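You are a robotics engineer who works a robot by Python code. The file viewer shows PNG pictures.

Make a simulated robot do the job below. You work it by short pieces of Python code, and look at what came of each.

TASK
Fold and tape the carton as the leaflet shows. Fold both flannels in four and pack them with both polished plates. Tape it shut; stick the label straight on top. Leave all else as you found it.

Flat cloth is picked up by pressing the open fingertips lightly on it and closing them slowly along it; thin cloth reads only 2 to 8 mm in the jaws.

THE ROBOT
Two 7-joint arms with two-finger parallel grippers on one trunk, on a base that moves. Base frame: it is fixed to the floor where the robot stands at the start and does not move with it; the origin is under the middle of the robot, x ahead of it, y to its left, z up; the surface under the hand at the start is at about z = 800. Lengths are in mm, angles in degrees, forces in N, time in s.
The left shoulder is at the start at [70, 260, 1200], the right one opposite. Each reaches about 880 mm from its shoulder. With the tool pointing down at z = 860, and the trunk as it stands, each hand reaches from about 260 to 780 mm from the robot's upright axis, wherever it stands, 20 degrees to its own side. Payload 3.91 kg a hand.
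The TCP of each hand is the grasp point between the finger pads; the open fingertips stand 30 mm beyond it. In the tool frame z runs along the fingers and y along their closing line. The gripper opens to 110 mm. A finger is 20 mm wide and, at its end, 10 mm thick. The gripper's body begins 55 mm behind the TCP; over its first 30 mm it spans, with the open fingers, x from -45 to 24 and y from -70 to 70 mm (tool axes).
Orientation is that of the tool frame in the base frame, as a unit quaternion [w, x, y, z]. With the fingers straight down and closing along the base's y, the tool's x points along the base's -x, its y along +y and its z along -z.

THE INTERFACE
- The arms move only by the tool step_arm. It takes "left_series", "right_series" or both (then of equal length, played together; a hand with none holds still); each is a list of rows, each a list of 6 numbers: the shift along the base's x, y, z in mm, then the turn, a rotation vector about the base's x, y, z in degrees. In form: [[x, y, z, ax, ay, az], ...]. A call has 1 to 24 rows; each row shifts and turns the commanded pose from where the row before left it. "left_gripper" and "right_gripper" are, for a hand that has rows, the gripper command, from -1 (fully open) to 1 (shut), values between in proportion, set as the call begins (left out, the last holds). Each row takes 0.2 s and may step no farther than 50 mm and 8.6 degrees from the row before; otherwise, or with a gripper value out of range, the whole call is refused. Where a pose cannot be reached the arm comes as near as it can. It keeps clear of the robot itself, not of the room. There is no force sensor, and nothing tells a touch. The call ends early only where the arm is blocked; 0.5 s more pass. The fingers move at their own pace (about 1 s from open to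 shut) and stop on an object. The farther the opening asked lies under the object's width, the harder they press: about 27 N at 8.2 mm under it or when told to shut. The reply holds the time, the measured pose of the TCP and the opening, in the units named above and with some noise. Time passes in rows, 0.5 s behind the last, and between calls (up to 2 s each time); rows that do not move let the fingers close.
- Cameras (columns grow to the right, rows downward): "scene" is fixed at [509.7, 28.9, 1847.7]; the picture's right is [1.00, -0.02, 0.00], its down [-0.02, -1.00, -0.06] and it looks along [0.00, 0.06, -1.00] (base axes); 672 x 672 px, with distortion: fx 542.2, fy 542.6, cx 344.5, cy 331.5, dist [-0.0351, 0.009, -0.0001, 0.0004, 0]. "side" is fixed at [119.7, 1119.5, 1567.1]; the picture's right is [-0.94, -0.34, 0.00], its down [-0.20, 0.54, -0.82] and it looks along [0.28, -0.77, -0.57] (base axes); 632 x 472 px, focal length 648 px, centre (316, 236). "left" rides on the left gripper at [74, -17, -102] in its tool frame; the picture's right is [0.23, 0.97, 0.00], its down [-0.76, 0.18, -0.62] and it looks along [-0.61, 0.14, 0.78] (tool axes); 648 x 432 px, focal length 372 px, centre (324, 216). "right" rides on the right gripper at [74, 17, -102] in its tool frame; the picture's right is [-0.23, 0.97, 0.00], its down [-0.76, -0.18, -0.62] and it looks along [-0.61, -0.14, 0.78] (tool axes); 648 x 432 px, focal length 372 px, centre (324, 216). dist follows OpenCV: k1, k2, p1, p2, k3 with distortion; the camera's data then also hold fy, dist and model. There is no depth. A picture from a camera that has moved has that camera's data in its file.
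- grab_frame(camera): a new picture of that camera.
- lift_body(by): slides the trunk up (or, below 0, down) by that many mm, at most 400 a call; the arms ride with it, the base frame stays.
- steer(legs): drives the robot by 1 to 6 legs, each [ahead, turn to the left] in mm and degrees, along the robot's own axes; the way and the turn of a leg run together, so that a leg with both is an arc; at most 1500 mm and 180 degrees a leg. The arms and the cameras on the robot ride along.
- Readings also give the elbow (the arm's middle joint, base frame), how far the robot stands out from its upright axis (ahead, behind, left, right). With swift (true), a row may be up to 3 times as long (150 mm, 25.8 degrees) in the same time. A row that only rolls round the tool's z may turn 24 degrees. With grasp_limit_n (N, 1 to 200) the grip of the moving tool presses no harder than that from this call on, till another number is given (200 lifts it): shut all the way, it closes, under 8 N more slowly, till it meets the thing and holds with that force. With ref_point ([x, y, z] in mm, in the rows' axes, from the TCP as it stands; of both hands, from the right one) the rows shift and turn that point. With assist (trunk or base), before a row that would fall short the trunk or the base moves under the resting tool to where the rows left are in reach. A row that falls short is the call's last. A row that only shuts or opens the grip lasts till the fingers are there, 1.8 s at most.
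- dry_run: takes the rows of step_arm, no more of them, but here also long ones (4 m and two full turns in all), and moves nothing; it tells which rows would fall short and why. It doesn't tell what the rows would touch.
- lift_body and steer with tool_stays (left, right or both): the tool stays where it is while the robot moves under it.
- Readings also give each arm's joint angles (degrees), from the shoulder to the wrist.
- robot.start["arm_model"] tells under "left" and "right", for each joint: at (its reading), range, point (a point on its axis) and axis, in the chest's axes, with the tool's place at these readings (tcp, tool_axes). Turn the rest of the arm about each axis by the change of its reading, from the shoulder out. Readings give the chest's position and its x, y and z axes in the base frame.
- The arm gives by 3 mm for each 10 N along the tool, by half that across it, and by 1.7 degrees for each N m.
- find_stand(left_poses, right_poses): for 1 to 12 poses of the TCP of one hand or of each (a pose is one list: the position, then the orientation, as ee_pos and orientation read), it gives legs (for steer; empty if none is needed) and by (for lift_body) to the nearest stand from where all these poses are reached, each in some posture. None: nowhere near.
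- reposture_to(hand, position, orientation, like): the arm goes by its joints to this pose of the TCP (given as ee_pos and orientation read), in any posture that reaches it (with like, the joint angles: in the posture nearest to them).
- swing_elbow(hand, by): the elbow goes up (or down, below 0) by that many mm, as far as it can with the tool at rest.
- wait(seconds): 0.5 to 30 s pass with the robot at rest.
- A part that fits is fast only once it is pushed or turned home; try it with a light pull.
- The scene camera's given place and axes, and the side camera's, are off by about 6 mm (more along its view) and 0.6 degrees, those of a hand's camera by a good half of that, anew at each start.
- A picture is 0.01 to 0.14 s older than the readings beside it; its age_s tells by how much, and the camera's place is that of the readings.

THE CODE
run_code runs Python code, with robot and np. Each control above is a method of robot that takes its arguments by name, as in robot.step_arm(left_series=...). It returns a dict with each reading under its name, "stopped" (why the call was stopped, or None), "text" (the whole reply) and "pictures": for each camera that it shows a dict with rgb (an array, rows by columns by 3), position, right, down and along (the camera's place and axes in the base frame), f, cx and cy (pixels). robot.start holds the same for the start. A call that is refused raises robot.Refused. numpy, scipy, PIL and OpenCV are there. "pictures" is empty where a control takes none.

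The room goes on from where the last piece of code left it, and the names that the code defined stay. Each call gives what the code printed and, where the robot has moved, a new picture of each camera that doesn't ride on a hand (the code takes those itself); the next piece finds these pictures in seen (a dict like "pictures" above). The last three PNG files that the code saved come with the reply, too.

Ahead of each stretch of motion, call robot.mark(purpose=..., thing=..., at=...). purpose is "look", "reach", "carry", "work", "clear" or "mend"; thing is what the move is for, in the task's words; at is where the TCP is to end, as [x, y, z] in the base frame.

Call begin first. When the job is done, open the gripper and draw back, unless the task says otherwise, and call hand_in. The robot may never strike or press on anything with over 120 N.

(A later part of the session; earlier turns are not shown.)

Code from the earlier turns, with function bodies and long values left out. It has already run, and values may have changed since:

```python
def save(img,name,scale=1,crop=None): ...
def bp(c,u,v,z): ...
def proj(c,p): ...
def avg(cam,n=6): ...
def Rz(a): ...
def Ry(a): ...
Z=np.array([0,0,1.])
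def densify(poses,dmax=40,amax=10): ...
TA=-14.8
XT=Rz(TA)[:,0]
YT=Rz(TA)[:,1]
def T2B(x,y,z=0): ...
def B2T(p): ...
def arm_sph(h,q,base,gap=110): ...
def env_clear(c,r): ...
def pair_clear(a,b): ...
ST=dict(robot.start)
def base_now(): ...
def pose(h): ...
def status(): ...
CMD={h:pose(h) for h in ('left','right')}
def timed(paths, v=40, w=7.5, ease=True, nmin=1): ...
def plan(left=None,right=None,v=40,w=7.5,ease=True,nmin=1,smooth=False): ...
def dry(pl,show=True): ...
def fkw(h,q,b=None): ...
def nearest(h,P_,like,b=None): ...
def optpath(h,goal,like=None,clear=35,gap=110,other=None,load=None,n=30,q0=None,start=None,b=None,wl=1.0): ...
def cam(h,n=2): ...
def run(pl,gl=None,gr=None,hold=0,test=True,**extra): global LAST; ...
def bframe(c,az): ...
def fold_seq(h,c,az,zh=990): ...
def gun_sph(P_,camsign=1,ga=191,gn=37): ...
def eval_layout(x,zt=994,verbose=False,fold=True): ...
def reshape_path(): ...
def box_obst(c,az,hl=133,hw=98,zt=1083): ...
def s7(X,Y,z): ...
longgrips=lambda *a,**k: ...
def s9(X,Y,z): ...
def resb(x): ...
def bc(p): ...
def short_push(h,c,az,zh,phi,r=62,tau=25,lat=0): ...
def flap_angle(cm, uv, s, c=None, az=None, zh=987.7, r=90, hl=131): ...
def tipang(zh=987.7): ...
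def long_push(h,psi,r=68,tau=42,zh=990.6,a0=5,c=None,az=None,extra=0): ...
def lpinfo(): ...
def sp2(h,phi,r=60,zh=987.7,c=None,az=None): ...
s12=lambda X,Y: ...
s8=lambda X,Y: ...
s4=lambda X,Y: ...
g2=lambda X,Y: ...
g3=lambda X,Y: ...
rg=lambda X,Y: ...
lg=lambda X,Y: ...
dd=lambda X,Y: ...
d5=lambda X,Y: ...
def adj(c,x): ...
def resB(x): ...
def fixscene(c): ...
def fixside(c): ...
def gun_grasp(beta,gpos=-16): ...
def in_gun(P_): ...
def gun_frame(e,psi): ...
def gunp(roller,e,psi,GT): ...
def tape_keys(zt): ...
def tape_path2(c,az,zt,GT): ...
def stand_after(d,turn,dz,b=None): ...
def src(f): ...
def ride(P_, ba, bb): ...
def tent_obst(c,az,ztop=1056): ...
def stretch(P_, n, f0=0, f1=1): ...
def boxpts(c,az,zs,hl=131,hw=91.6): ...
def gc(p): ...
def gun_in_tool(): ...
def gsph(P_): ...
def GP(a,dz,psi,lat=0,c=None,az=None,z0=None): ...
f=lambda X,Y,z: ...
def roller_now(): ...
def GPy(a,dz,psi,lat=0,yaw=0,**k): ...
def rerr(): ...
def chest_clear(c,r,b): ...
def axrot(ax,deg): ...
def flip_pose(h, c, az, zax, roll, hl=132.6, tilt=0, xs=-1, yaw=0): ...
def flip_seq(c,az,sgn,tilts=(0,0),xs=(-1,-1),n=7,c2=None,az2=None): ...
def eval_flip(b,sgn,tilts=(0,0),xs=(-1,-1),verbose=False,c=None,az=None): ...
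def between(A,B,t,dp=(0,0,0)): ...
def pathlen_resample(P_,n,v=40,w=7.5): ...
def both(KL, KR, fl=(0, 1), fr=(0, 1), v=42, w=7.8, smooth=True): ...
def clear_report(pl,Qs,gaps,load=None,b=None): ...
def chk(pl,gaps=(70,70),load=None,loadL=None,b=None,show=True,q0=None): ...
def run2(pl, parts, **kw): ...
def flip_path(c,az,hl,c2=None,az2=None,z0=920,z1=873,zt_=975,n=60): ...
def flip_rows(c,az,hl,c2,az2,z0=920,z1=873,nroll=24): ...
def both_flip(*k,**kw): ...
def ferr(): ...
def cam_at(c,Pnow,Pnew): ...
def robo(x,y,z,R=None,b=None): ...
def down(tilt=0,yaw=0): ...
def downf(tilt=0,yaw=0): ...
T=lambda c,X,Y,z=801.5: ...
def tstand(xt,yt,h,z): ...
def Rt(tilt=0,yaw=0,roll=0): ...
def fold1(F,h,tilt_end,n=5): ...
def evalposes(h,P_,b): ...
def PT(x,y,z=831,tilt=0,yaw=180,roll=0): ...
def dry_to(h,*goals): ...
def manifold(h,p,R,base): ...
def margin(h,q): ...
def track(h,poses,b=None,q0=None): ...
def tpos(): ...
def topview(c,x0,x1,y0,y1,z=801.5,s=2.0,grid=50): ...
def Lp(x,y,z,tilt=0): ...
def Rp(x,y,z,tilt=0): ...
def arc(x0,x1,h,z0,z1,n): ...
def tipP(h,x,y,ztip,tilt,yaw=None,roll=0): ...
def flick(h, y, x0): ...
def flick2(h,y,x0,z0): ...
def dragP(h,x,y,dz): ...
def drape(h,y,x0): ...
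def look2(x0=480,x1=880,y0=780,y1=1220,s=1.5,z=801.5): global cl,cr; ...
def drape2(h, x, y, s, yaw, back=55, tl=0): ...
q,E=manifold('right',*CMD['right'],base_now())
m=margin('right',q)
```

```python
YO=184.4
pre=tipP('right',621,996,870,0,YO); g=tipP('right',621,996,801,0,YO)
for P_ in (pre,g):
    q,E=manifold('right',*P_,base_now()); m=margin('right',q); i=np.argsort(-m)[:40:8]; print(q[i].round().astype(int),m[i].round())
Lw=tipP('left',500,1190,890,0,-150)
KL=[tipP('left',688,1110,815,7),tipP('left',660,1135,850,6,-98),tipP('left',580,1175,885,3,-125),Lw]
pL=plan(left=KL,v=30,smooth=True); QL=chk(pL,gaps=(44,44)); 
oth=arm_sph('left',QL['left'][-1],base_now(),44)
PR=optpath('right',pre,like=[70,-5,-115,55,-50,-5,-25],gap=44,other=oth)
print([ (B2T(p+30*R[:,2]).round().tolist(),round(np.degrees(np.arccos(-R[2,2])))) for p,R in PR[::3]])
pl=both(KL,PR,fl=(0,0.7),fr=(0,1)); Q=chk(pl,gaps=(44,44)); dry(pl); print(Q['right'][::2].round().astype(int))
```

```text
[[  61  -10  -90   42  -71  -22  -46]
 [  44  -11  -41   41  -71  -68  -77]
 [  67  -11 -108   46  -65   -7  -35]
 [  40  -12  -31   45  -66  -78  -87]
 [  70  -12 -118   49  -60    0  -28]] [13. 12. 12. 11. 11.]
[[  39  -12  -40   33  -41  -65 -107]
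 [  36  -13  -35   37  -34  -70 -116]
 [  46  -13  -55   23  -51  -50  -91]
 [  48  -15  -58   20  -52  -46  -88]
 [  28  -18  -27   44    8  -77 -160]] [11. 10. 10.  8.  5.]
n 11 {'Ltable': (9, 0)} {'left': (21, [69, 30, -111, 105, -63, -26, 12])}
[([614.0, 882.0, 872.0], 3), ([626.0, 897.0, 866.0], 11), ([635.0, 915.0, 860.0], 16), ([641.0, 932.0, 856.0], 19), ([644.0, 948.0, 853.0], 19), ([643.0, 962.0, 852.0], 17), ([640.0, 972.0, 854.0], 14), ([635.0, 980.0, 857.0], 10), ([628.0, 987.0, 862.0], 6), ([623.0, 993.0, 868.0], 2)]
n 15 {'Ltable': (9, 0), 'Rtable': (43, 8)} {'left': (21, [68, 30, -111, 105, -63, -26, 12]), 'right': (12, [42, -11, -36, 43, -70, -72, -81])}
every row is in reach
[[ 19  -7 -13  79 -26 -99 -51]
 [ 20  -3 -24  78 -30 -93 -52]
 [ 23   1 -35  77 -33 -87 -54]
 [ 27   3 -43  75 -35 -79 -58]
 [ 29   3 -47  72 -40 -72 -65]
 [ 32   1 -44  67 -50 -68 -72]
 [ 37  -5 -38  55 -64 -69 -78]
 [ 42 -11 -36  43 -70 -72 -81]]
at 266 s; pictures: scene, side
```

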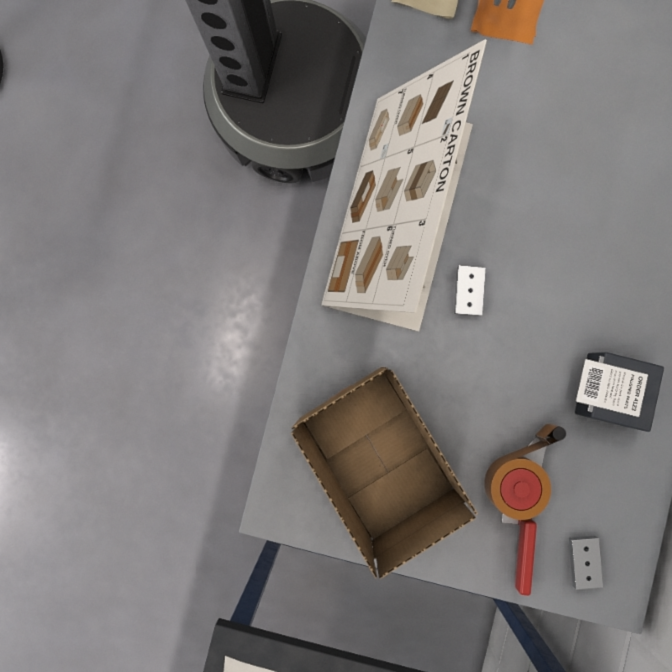

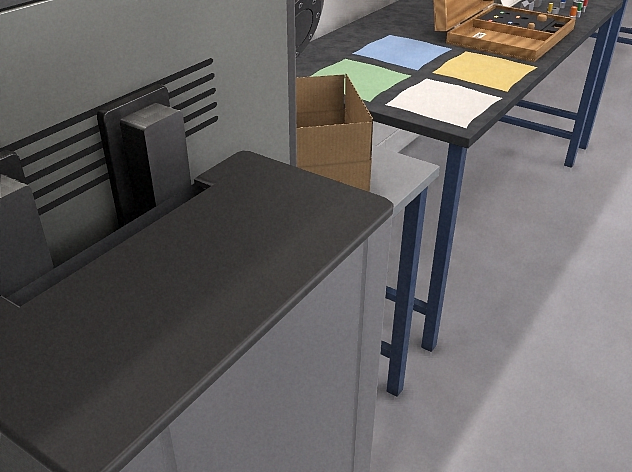

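```python
PLgo=pl; qL=Q['left'][-1]; qR=Q['right'][-1]
c0={h:CMD[h] for h in CMD}
def seq(keys,q0,h='right',gaps=(44,44)):
    P_=densify(keys) if False else timed({h:keys},25,7.5)[h]
    return chk({h:P_},gaps=gaps,q0=q0)
for back,tl in ((55,0),(90,0),(55,10),(90,12)):
    u,d=drape2('right',621,996,-1,YO,back=back)
    if tl:
        u=[ (lambda t,R:(t-30*R[:,2],R))(p+30*R[:,2],Rz(TA)@Ry(-tl*k/3)@Rz(-TA)@R) for k,(p,R) in enumerate(u)]
        d=[ (lambda t,R:(t-30*R[:,2],R))(p+30*R[:,2],Rz(TA)@Ry(-tl*(1-k/6))@Rz(-TA)@R) for k,(p,R) in enumerate(d)]
    print(back,tl,end=' '); Q2=seq([pre,g]+u+d,{'left':qL,'right':qR})
    print(dry({'right':PLgo['right'][1::2]+[pre,g]+u+d,'left':PLgo['left'][1::2]+[Lw]*13},False)['text'][:200])
```

```text
55 0 n 19 {'Rtable': (-6, 18), 'Rleaflet': (-27, 18)} {'right': (0, [29, 5, -13, 47, -68, -44, -112])}
right hand would fall short: row 13, 14 (row 13: the arm would meet the robot's body; short by 9.0 mm and 1.0 degrees; another posture of the arm reaches the last pose; with assist the robot looks for
90 0 n 20 {'pair': (44, 9), 'Rtable': (-6, 19), 'Rleaflet': (3, 19)} {'right': (4, [32, 4, -24, 47, -64, -37, -106])}
right hand would fall short: row 13 (row 13: the arm would meet the robot's body; short by 18.0 mm and 2.0 degrees; another posture of the arm reaches the last pose; with assist the robot looks for a 
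55 10 n 19 {'pair': (50, 9), 'Rtable': (-6, 18), 'Rleaflet': (-29, 18)} {'right': (3, [32, 8, -25, 48, -66, -34, -104])}
every row is in reach
90 12 n 19 {'pair': (24, 9), 'Rtable': (-6, 18), 'Rleaflet': (2, 18)} {'right': (7, [33, 7, -32, 47, -63, -31, -101])}
every row is in reach
at 266 s; pictures: scene, side
```

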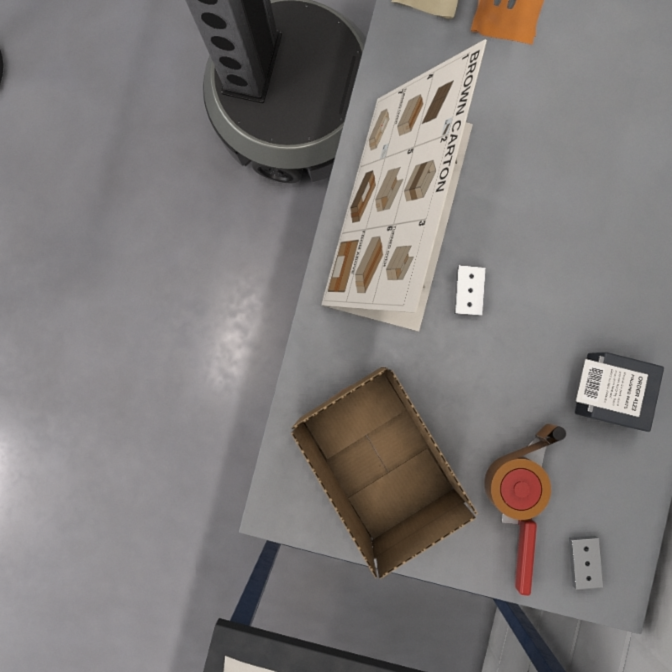

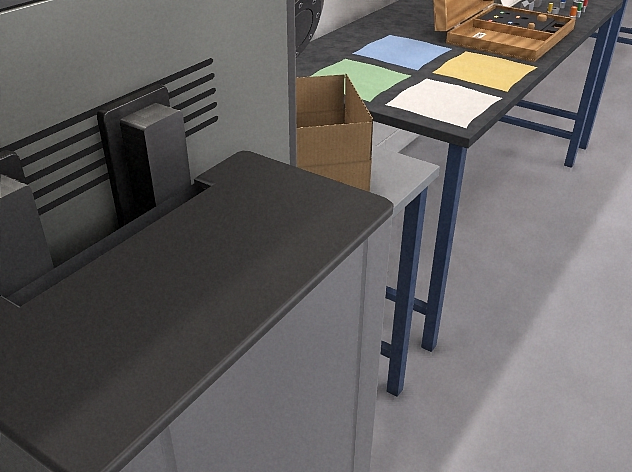

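```python
KL=[tipP('left',687,1110,815,7),tipP('left',655,1112,850,7,-98),tipP('left',580,1090,875,5,-125),tipP('left',505,1045,872,2,-160),tipP('left',470,1008,852,0,180)]
pl=both(KL,None,v=36); chk(pl,gaps=(44,14)); 
robot.mark(purpose='reach',thing='cream flannel',at=KL[-1][0].round().tolist())
run2(pl,[(3,None,None),(None,44,None)]); look2(380,740,800,1220,s=1.6); status()
```

```text
n 14 {'pair': (58, 11), 'Ltable': (9, 0)} {'left': (19, [65, 1, -116, 89, -63, -25, -2])}
err {'left': ([-0.2, -0.1, 0.4], 0.3, 14.1)}
left joints allow a turn about the tool's z of: [240.0, -300.0]
err {'left': ([-0.6, -0.4, -0.1], 0.2, 44.1)}
left joints allow a turn about the tool's z of: [180.0, -180.0]
left [711.3 854.1 881.9] z [0.0, -0.0, -1.0] x [0.97, -0.25, 0.0] gap 44.1 q [66, 0, -119, 90, -61, -24, 0]
right [814.1 694.5 906.1] z [-0.0, -0.0, -1.0] x [-0.26, -0.97, 0.0] gap 14.2 q [18, -8, -11, 80, -26, -100, -51]
base [351.3, 915.1, -14.3, 1422.7] t 269.6
at 270 s; pictures: scene, side, t.png, h.png
```

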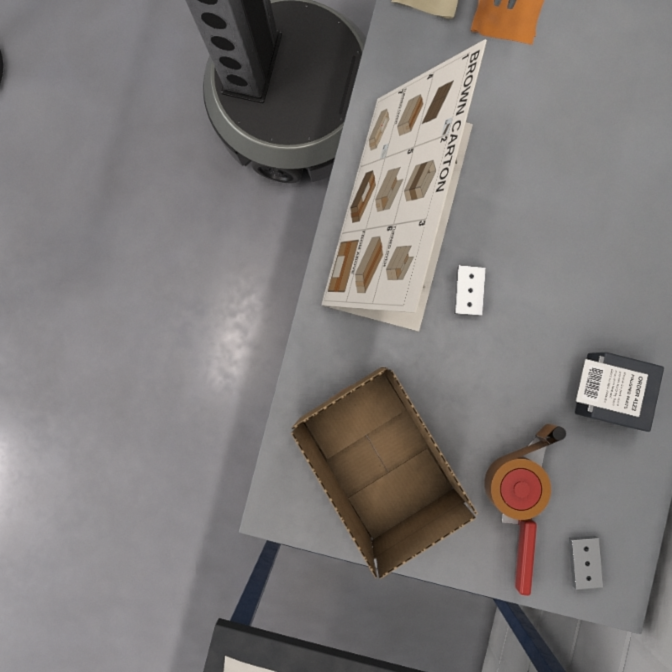

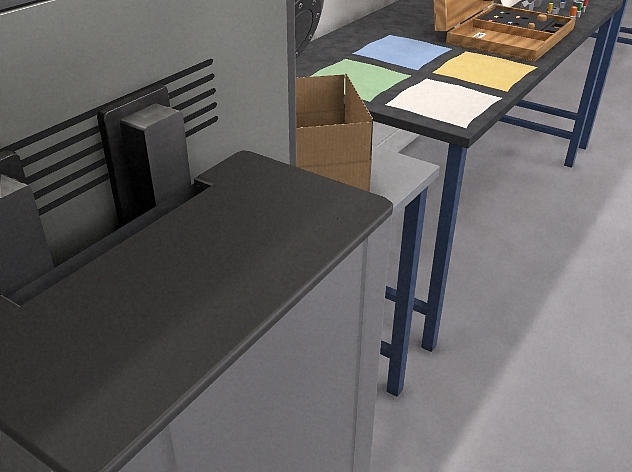

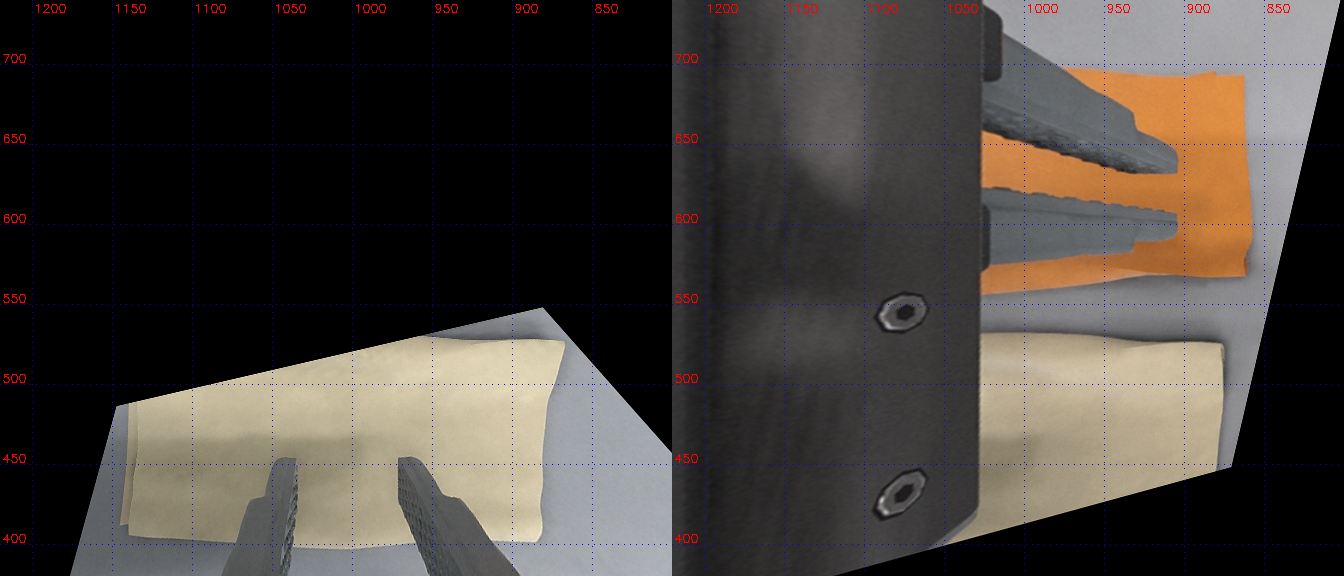

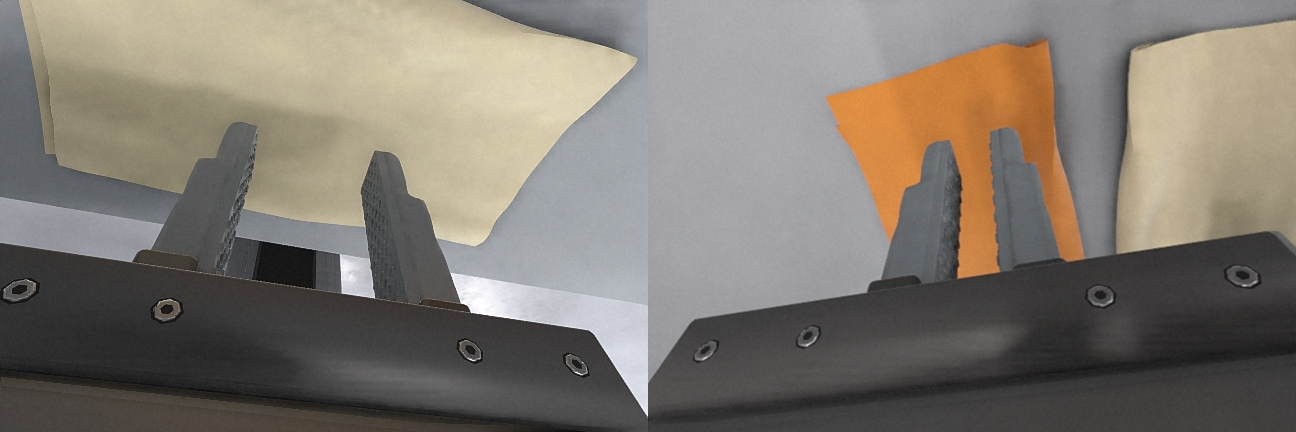

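```python
gC=tipP('left',469,1010,800.6,0,178.5)
pl=plan(left=[tipP('left',469,1010,815,0,178.5),gC],v=14); chk(pl,gaps=(44,14))
robot.mark(purpose='reach',thing='cream flannel',at=gC[0].round().tolist())
run(pl); print(B2T(pose('left')[0]+30*pose('left')[1][:,2]).round(1), np.round(pose('left')[1][:,2]@np.array([XT,YT,Z]).T,4))
c0=cam('left',2)
robot.mark(purpose='work',thing='cream flannel',at=gC[0].round().tolist())
run({'left':[CMD['left']]},gl=0,test=False,grasp_limit_n=7); look2(380,740,800,1220,s=1.6)
```

```text
n 5 {'Ltable': (-3, 4)} {'left': (22, [61, -1, -121, 80, -55, -24, -10])}
err {'left': ([-0.1, -0.1, 1.5], 0.2, 44.1)}
left joints allow a turn about the tool's z of: [180.0, -360.0]
[ 468.9 1009.9  802.1] [-0.  0. -1.]
err {'left': ([-0.0, -0.2, 1.2], 0.2, 10.8)}
left joints allow a turn about the tool's z of: [180.0, -360.0]
at 274 s; pictures: scene, side, t.png, h.png
```

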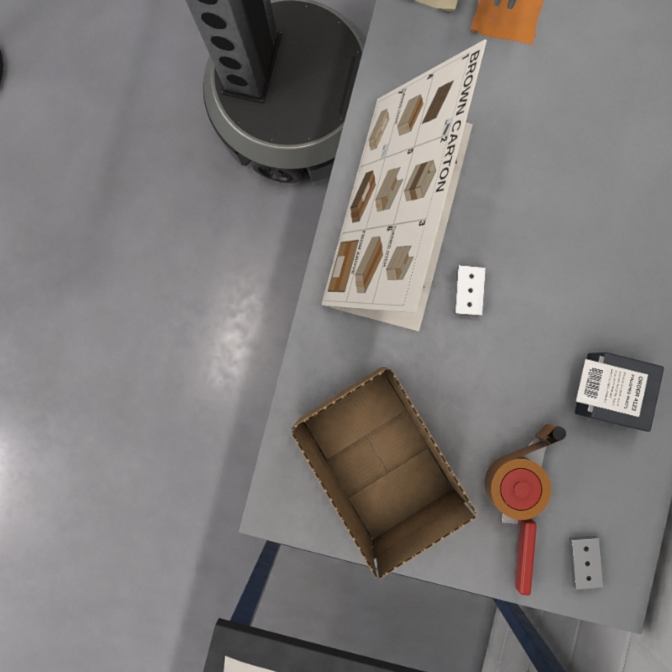

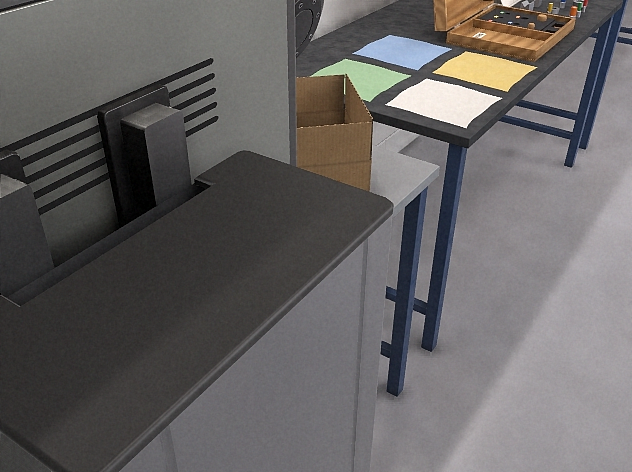

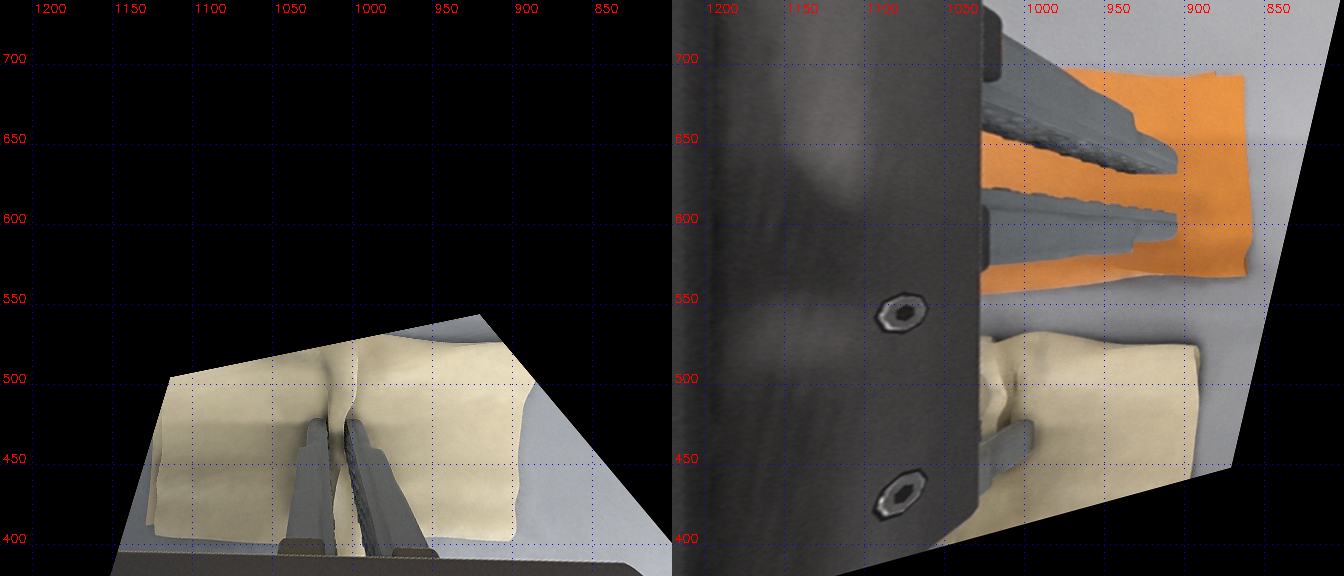

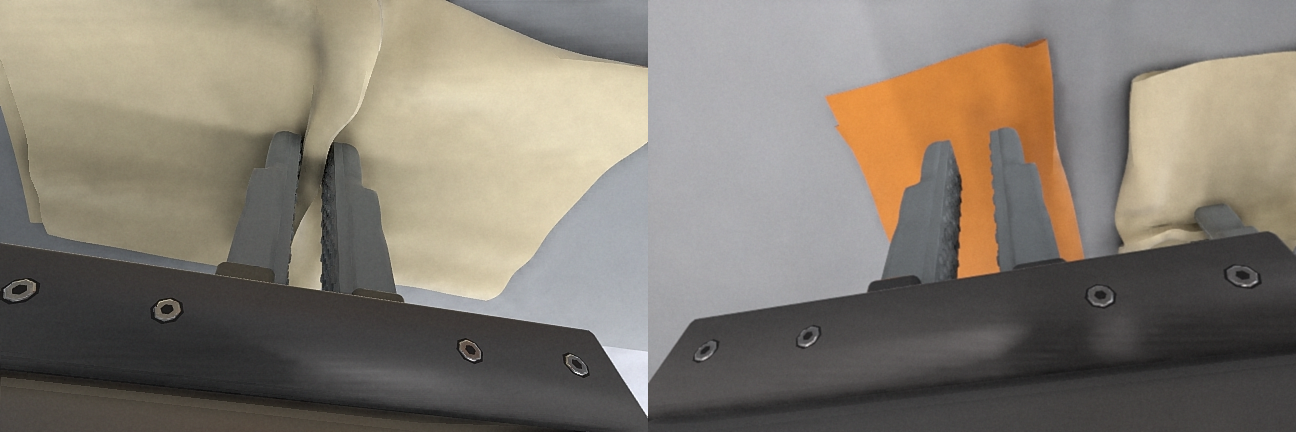

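```python
up=[tipP('left',469,1010+d,z,0,178.5,-r) for d,z,r in [(0,812,0),(0,835,0),(-4,880,0),(-14,925,3),(-24,942,5)]]
pl=plan(left=up,v=20,smooth=True); pl={'left':[CMD['left']]*2+pl['left']}; chk(pl,gaps=(5,14))
robot.mark(purpose='work',thing='cream flannel',at=up[-1][0].round().tolist())
run(pl,gl=0,grasp_limit_n=20); look2(380,740,800,1220,s=1.6)
```

```text
n 11 {'Ltable': (-3, 1)} {'left': (16, [74, 2, -111, 104, -68, -22, 8])}
err {'left': ([0.0, -0.0, 0.6], 0.4, 10.4)}
left joints allow a turn about the tool's z of: [190.0, -170.0]
at 277 s; pictures: scene, side, t.png, h.png
```

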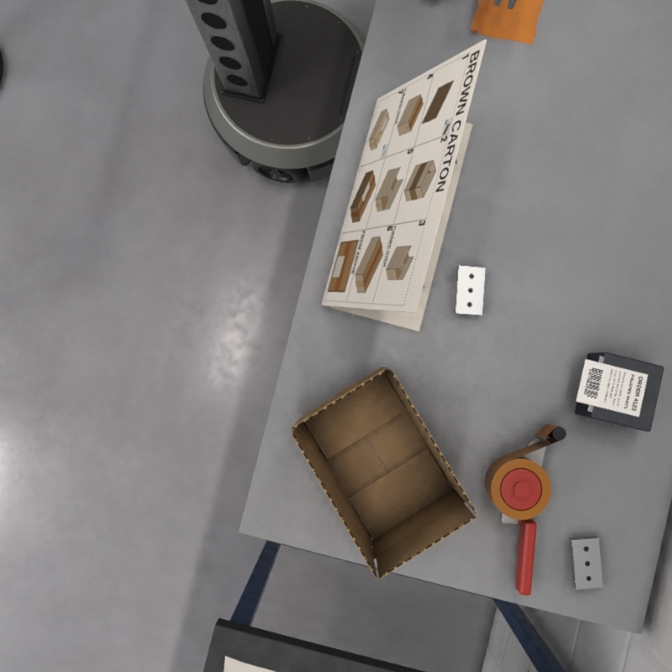

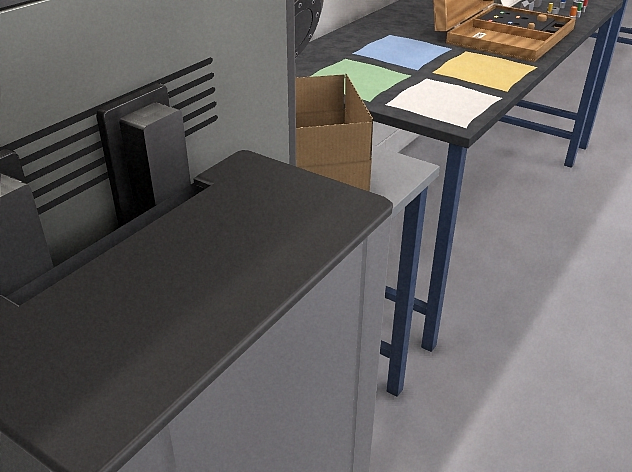

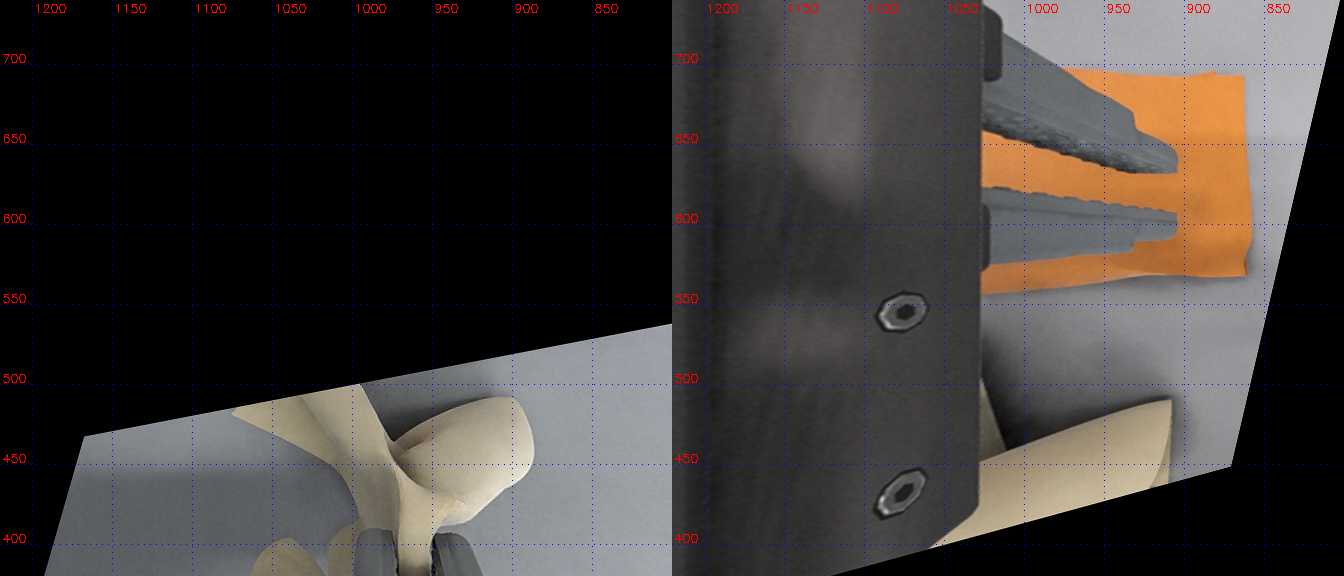

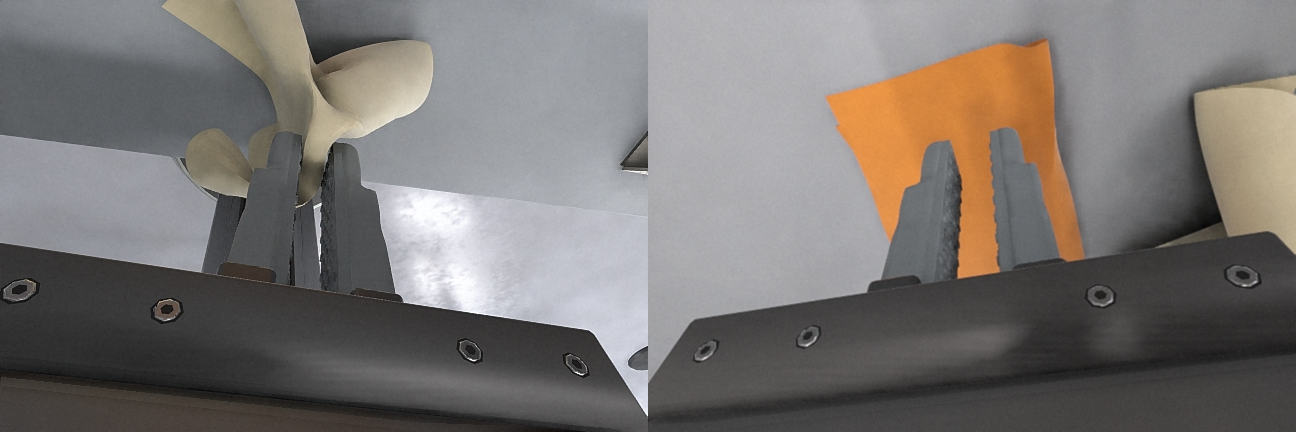

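```python
cl=cam('left',4); cr=cam('right',4); sc=fixscene(avg('scene',3))
save(cl,'a.png',3,(100,0,480,260)); save(cr,'b.png',3,(400,0,648,300)); save(sc,'c.png',4,(340,0,560,80))
print(B2T(cl['position']),B2T(cr['position']))
```

```text
[ 542.8 1008.7 1070.3] [ 594.7  805.5 1007.8]
at 277 s; pictures: a.png, b.png, c.png
```

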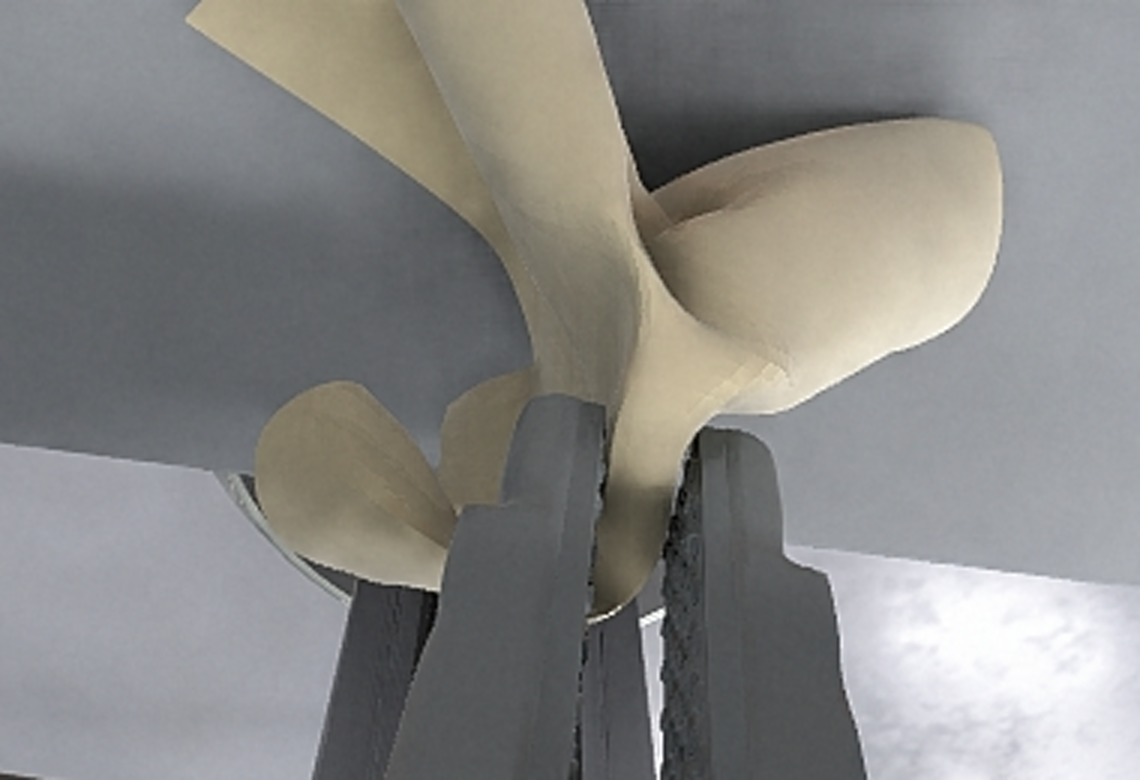

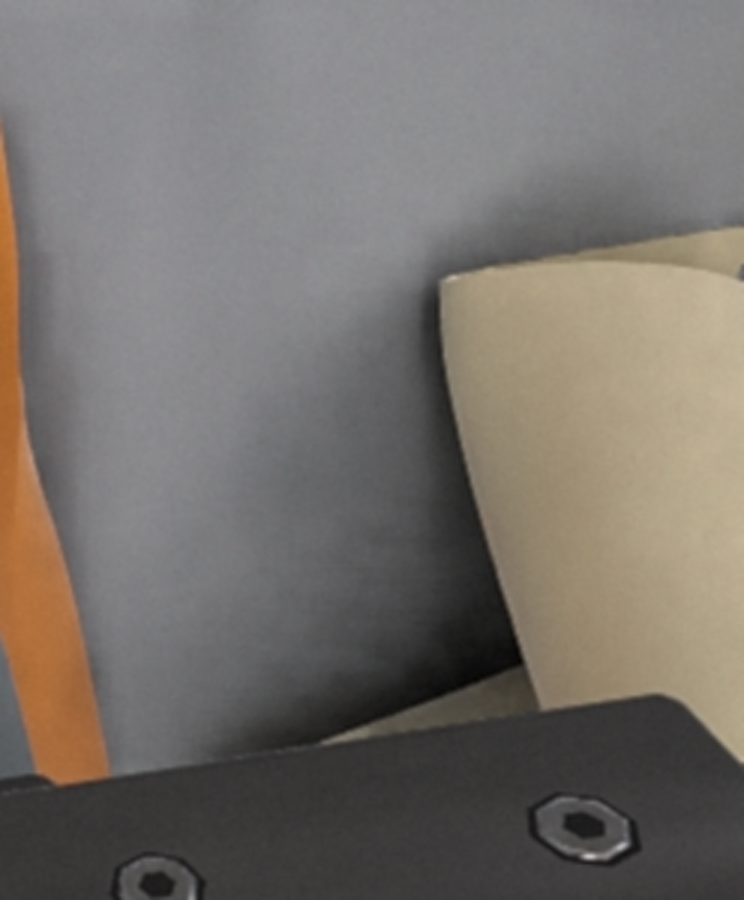

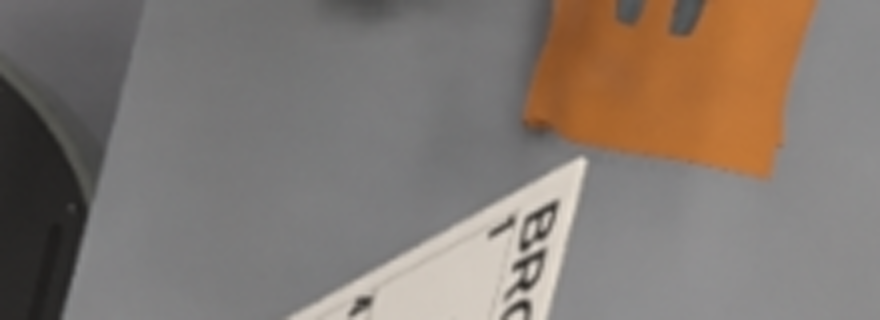

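```python
for z in (801,810,820,830,840,850,860):
    p=bp(cr,547,93.5,z); print(z,B2T(p).round(),proj(cl,p).round(), B2T(bp(cl,162.5,7,z)).round())
```

```text
801 [490. 909. 801.] [415.  44.] [ 481. 1075.  801.]
810 [494. 904. 810.] [427.  42.] [ 483. 1073.  810.]
820 [499. 899. 820.] [442.  39.] [ 485. 1070.  820.]
830 [504. 894. 830.] [458.  36.] [ 488. 1068.  830.]
840 [510. 889. 840.] [475.  33.] [ 490. 1066.  840.]
850 [515. 884. 850.] [494.  30.] [ 492. 1063.  850.]
860 [520. 879. 860.] [515.  27.] [ 495. 1061.  860.]
at 277 s; pictures: none, as the robot has not moved
```

```python
def vcam(h,P_):
    p,R=P_; p0,R0=pose(h); c=dict(cl if h=='left' else cr); M=R@R0.T
    c['position']=p+M@(c['position']-p0)
    for k in('right','down','along'): c[k]=M@c[k]
    return c
pts=np.array([T2B(469,986,942),T2B(469,986,801),T2B(400,900,801),T2B(400,1080,801),T2B(540,1080,801),T2B(540,900,801)])
for a in [(640,870,885,0,130,0),(640,880,880,0,135,15),(620,860,890,0,125,15),(630,880,870,0,130,10)]:
    P_=tipP('right',*a); print(a,proj(vcam('right',P_),pts).round().astype(int).tolist())
    pl=plan(right=P_); chk(pl,gaps=(10,14)); print(dry(pl,False)['text'][:100])
```

```text
(640, 870, 885, 0, 130, 0) [[497, 477], [439, 290], [574, 253], [436, 360], [319, 325], [434, 188]]
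n 7 {} {'right': (14, [24, -9, -4, 72, -43, -99, -79])}
every row is in reach
(640, 880, 880, 0, 135, 15) [[452, 438], [440, 257], [586, 246], [424, 313], [319, 268], [456, 165]]
n 8 {'Rleaflet': (32, 7)} {'right': (9, [23, -14, 15, 71, -50, -95, -93])}
right hand would fall short: row 4, 5, 6, 7, 8 (row 4: the arm would meet the robot's body; short by
(620, 860, 890, 0, 125, 15) [[460, 409], [440, 236], [584, 205], [442, 294], [329, 261], [427, 144]]
n 7 {'Rleaflet': (26, 6)} {'right': (3, [20, -17, 20, 81, -45, -101, -93])}
right hand would fall short: row 7 (row 7: the arm would meet the robot's body; short by 3.0 mm and 
(630, 880, 870, 0, 130, 10) [[480, 466], [446, 268], [598, 241], [438, 330], [322, 292], [448, 167]]
n 7 {'Rleaflet': (46, 6)} {'right': (11, [21, -12, 6, 72, -46, -95, -85])}
right hand would fall short: row 4, 5, 6, 7 (row 4: the arm would meet the robot's body; short by 2.
at 277 s; pictures: scene, side
```

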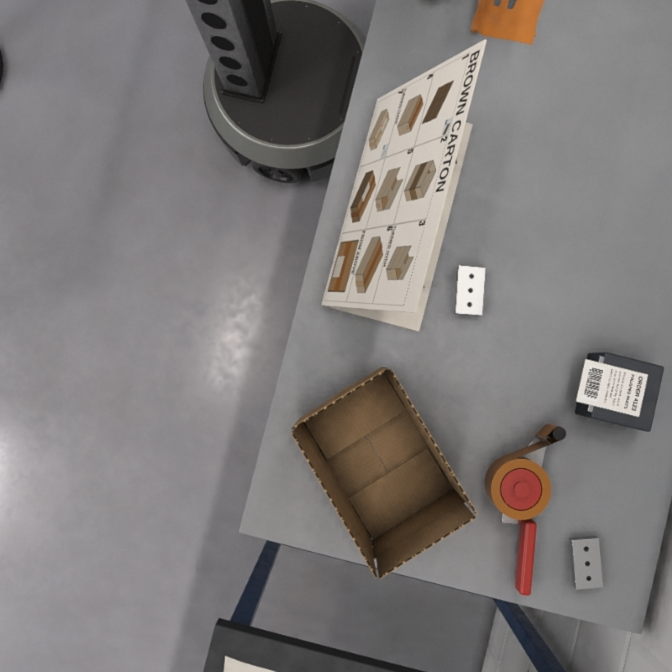

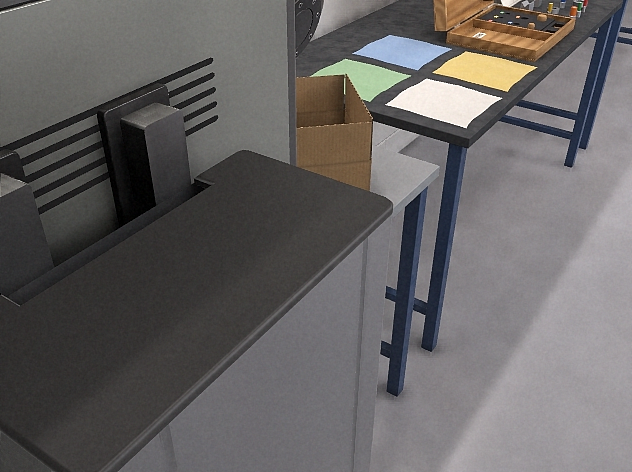

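```python
oth=arm_sph('left',ST['left_joint angles'],base_now(),10)
res=[]
for x in (560,620,680):
  for y in (800,850):
    for z in (900,950,1000):
      for yaw in (90,120,150):
        for tl,ro in ((0,0),(0,15),(-10,15),(0,25),(-10,25)):
            P_=tipP('right',x,y,z,tl,yaw,ro); uv=proj(vcam('right',P_),pts)
            lim=243+uv[:,0]*(-0.13)+60  # body edge in the right camera
            vis=np.minimum(np.minimum(uv[:,0],648-uv[:,0]),np.minimum(uv[:,1],lim+15-uv[:,1]))
            if vis[1:].min()<0 or vis[0]<-90: continue
            q,E=manifold('right',*P_,base_now())
            if not len(q): continue
            m=margin('right',q); ok=q[:,2]<-70
            if not ok.any(): continue
            i=np.argmax(np.where(ok,m,-99)); s=arm_sph('right',q[i],base_now(),14)
            res.append((round(m[i]),round(pair_clear(s,oth)),round(env_clear(*s)['leaflet']),round(vis[0]),(x,y,z,tl,yaw,ro),q[i].round().astype(int).tolist()))
for r in sorted([r for r in res if r[1]>35 and r[2]>50],key=lambda r:-r[0])[:14]: print(r)
```

```text
(40, 130, 59, -32, (620, 850, 950, 0, 120, 25), [74, 31, -106, 90, -44, 0, 26])
(40, 134, 58, -43, (620, 850, 950, 0, 150, 25), [74, 31, -107, 90, -44, 0, -4])
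(39, 167, 91, -77, (680, 850, 950, 0, 150, 25), [76, 25, -108, 74, -44, 10, -9])
(38, 151, 55, -71, (620, 850, 900, -10, 150, 25), [70, 24, -109, 72, -46, 14, -8])
(38, 135, 59, 24, (620, 850, 1000, 0, 120, 25), [81, 32, -108, 96, -46, 2, 32])
(38, 206, 61, -60, (680, 800, 950, 0, 120, 25), [75, 30, -107, 74, -46, 12, 16])
(38, 207, 59, -70, (680, 800, 950, 0, 150, 25), [76, 30, -109, 75, -44, 12, -13])
(37, 147, 55, -63, (620, 850, 900, -10, 120, 25), [71, 23, -110, 72, -45, 15, 23])
(37, 141, 74, 0, (620, 850, 950, -10, 120, 25), [77, 26, -110, 80, -47, 15, 28])
(37, 211, 53, -28, (680, 800, 1000, 0, 150, 25), [83, 32, -110, 81, -46, 13, -8])
(37, 172, 86, -30, (680, 850, 1000, 0, 150, 25), [82, 27, -108, 81, -47, 11, -4])
(36, 209, 57, -10, (680, 800, 1000, 0, 120, 25), [82, 33, -108, 81, -48, 12, 21])
(36, 173, 92, 2, (680, 850, 1000, 0, 120, 25), [81, 27, -107, 81, -48, 10, 25])
(35, 101, 54, 47, (560, 850, 1000, 0, 150, 25), [78, 37, -106, 109, -47, -7, 7])
at 277 s; pictures: none, as the robot has not moved
```

```python
G=tipP('right',625,865,975,-4,120,25)
PR=optpath('right',G,like=[78,28,-108,88,-46,6,28],gap=14,other=oth,clear=50)
print([ (B2T(p+30*R[:,2]).round().tolist(),round(np.degrees(np.arccos(-R[2,2])))) for p,R in PR[::3]])
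pl=both(None,PR,smooth=False); Q=chk(pl,gaps=(10,14)); dry(pl); print(Q['right'][::2].round().astype(int))
```

```text
[([618.0, 874.0, 877.0], 5), ([641.0, 870.0, 888.0], 17), ([656.0, 876.0, 903.0], 25), ([662.0, 882.0, 916.0], 30), ([663.0, 886.0, 927.0], 33), ([660.0, 885.0, 935.0], 33), ([654.0, 881.0, 944.0], 32), ([646.0, 877.0, 953.0], 30), ([637.0, 873.0, 962.0], 28), ([628.0, 868.0, 972.0], 26)]
n 13 {'pair': (49, 4), 'Rleaflet': (16, 7)} {'right': (0, [52, 24, -55, 80, -84, -16, 12])}
every row is in reach
[[ 18  -7 -14  80 -26 -98 -50]
 [ 18   2 -26  86 -27 -89 -46]
 [ 20   9 -35  92 -27 -79 -45]
 [ 17  10 -26  96 -39 -68 -50]
 [ 23   7 -10  90 -83 -60 -25]
 [ 41  22 -40  85 -83 -30   3]
 [ 52  24 -55  80 -84 -16  12]]
at 277 s; pictures: scene, side
```

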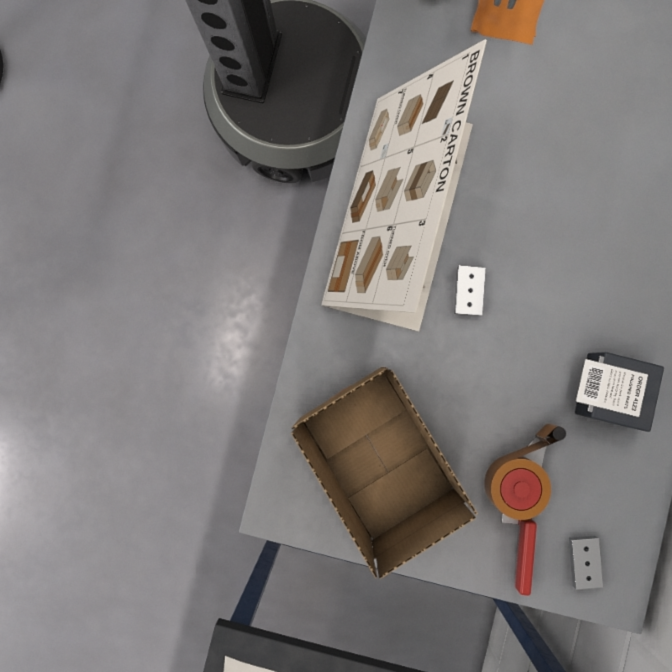

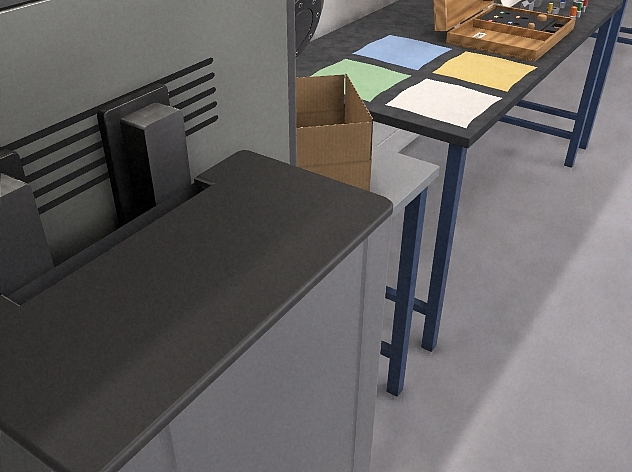

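```python
b=base_now(); q0=np.array(ST['right_joint angles']); q1=nearest('right',G,np.array([78,28,-108,88,-46,6,28.]),b)
for t in np.linspace(0,1,9):
    q=q0+(q1-q0)*t; s=arm_sph('right',q,b,14); p,R=fkw('right',q,b); print(round(t,2),B2T(p+30*R[:,2]).round(),round(pair_clear(s,oth)),{k:round(v) for k,v in env_clear(*s).items()})
for K in ([(640,865,885,12,90,0),(680,860,905,26,90,0),(690,860,950,22,100,6),(660,862,975,8,112,17),(630,865,978,-2,120,23)],
          [(650,860,880,12,90,0),(700,850,890,25,90,0),(700,850,960,20,100,4),(660,862,985,8,112,14),(630,865,985,0,120,20)]):
    pl=both(None,[tipP('right',*k) for k in K]); Q=chk(pl,gaps=(10,14)); dry(pl); print(Q['right'][::2].round().astype(int))
```

```text
0.0 [610. 879. 876.] 66 {'table': 72, 'table2': 1108, 'leaflet': 89}
0.12 [697. 922. 937.] 67 {'table': 128, 'table2': 1090, 'leaflet': 106}
0.25 [746. 974. 995.] 50 {'table': 183, 'table2': 1074, 'leaflet': 90}
0.38 [ 759. 1021. 1036.] 36 {'table': 221, 'table2': 1059, 'leaflet': 70}
0.5 [ 747. 1050. 1049.] 34 {'table': 234, 'table2': 1046, 'leaflet': 69}
0.62 [ 721. 1051. 1038.] 39 {'table': 223, 'table2': 1035, 'leaflet': 89}
0.75 [ 690. 1017. 1013.] 44 {'table': 200, 'table2': 1025, 'leaflet': 122}
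0.88 [658. 952. 988.] 86 {'table': 178, 'table2': 1018, 'leaflet': 133}
1.0 [625. 865. 975.] 126 {'table': 168, 'table2': 1012, 'leaflet': 75}
n 11 {'pair': (56, 8), 'Rleaflet': (51, 6)} {'right': (0, [22, -20, 13, 92, -1, -115, -123])}
right hand would fall short: row 11 (row 11: joint 6 at its end (1 is at the shoulder); short by 6.0 mm and 3.0 degrees; another posture of the arm reaches the last pose; with assist the robot looks for a place from which the rows are in reach)
[[  18   -7  -13   81  -26  -97  -50]
 [  18    1  -23   86  -24  -86  -43]
 [  20    3  -21   89  -27  -82  -45]
 [  21  -14    9   90  -46  -95  -66]
 [  22  -21   17   93  -21 -108 -103]
 [  22  -20   13   92   -1 -115 -123]]
n 10 {'pair': (52, 7), 'Rleaflet': (49, 3)} {'right': (-1, [22, -20, 13, 95, -9, -115, -117])}
right hand would fall short: row 10 (row 10: the arm would meet the robot's body; short by 4.0 mm and 2.0 degrees; another posture of the arm reaches the last pose; with assist the robot looks for a place from which the rows are in reach)
[[  18   -7  -13   80  -26  -97  -50]
 [  21    3  -24   81  -22  -81  -44]
 [  22    0  -14   87  -32  -85  -50]
 [  24  -17   14   90  -47 -103  -71]
 [  22  -21   15   95  -17 -113 -109]]
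at 277 s; pictures: scene, side
```

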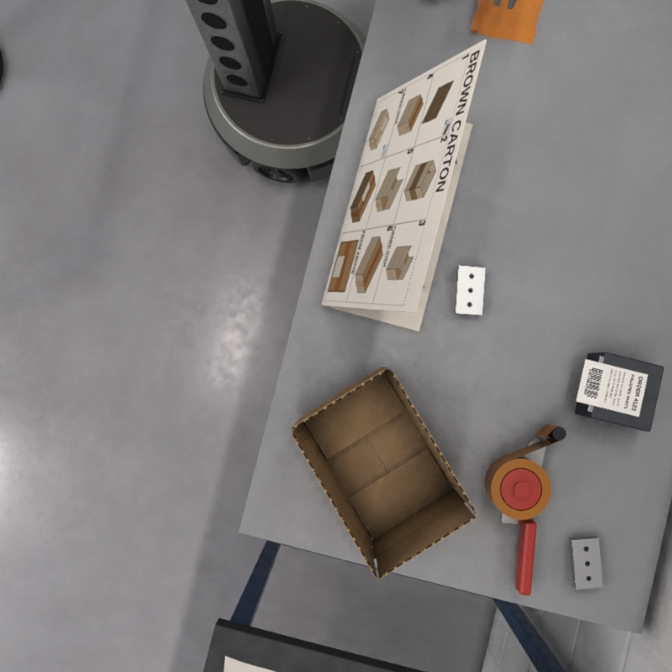

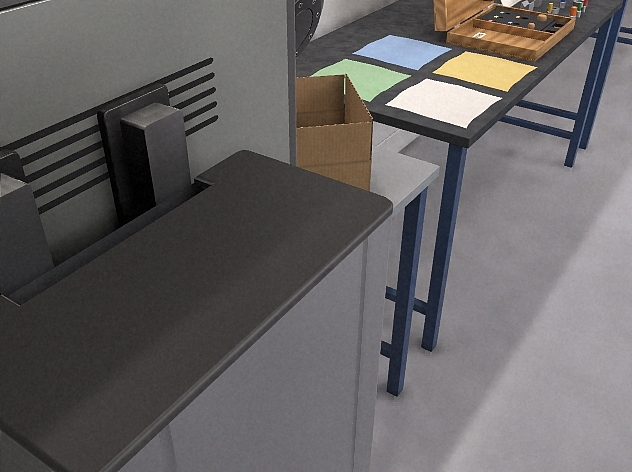

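```python
for a in [(650,872,885,18,95,0),(660,872,895,22,100,0)]:
    P_=tipP('right',*a); q,E=manifold('right',*P_,b); m=margin('right',q); o=np.argsort(-q[:,2]); print(a)
    for i in o[::max(1,len(o)//16)]:
        s=arm_sph('right',q[i],b,14); print(q[i].round().astype(int),E[i][2].round(),m[i].round(),round(env_clear(*s)['leaflet']),round(pair_clear(s,oth)))
    pl=plan(right=P_); chk(pl,gaps=(10,14)); dry(pl)
```

```text
(650, 872, 885, 18, 95, 0)
[  17  -17  -18   78   69  -72 -144] 1091.0 2.0 97 -9
[  17  -12  -25   80   63  -77 -132] 1081.0 10.0 97 -11
[ 21   4 -26  84 -41 -83 -28] 1080.0 27.0 61 62
[ 22   5 -27  83 -48 -82 -20] 1084.0 28.0 57 62
[ 17   2 -28  87  -7 -85 -60] 1069.0 25.0 91 53
[ 16   1 -29  87   2 -85 -68] 1068.0 24.0 97 44
[ 16   0 -30  87  11 -85 -76] 1067.0 23.0 97 33
[ 27   7 -31  80 -61 -78  -4] 1098.0 23.0 51 62
[  16   -4  -32   84   41  -83 -104] 1070.0 19.0 97 -1
[ 29   8 -35  79 -65 -76   4] 1107.0 19.0 49 62
[ 34  11 -44  78 -70 -70  15] 1125.0 14.0 53 62
[ 39  13 -53  78 -71 -64  24] 1144.0 13.0 53 62
[ 45  15 -64  78 -70 -58  32] 1168.0 14.0 60 62
[ 52  16 -77  79 -67 -50  41] 1198.0 17.0 74 62
[ 59  16 -91  80 -63 -42  49] 1232.0 21.0 93 62
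[  67   14 -106   81  -57  -35   58] 1270.0 27.0 98 62
[  75    9 -122   83  -49  -28   68] 1310.0 25.0 97 62
[  81    4 -135   84  -41  -22   76] 1342.0 12.0 97 62
n 4 {} {'right': (16, [18, 3, -26, 86, -24, -84, -44])}
every row is in reach
(660, 872, 895, 22, 100, 0)
[  16  -17  -19   81   64  -70 -145] 1086.0 2.0 98 -8
[  16  -11  -26   83   59  -75 -132] 1077.0 11.0 98 -12
[  16   -7  -30   84   51  -78 -120] 1072.0 16.0 98 -10
[ 21   6 -31  87 -33 -81 -36] 1080.0 29.0 65 60
[ 17   4 -31  88  -5 -82 -63] 1070.0 27.0 91 52
[ 23   7 -32  85 -42 -80 -26] 1087.0 30.0 59 60
[ 16   2 -32  88   9 -82 -76] 1068.0 25.0 98 39
[ 24   8 -33  85 -47 -79 -20] 1091.0 31.0 58 60
[ 26   9 -34  84 -50 -78 -16] 1095.0 32.0 55 60
[ 30  11 -39  83 -59 -75  -3] 1109.0 25.0 51 60
[ 35  13 -47  81 -64 -70   9] 1128.0 20.0 54 60
[ 41  15 -58  81 -66 -64  20] 1152.0 18.0 56 60
[ 47  17 -70  81 -66 -58  30] 1180.0 18.0 66 60
[ 55  17 -84  82 -63 -50  39] 1215.0 21.0 83 60
[ 63  16 -98  83 -59 -43  48] 1249.0 25.0 98 60
[  70   13 -111   84  -54  -37   56] 1283.0 30.0 98 60
[  78    8 -128   85  -45  -30   67] 1328.0 19.0 98 60
[  84    1 -141   86  -37  -25   76] 1360.0 6.0 98 60
n 5 {} {'right': (16, [19, 6, -30, 87, -25, -82, -44])}
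every row is in reach
at 277 s; pictures: scene, side
```

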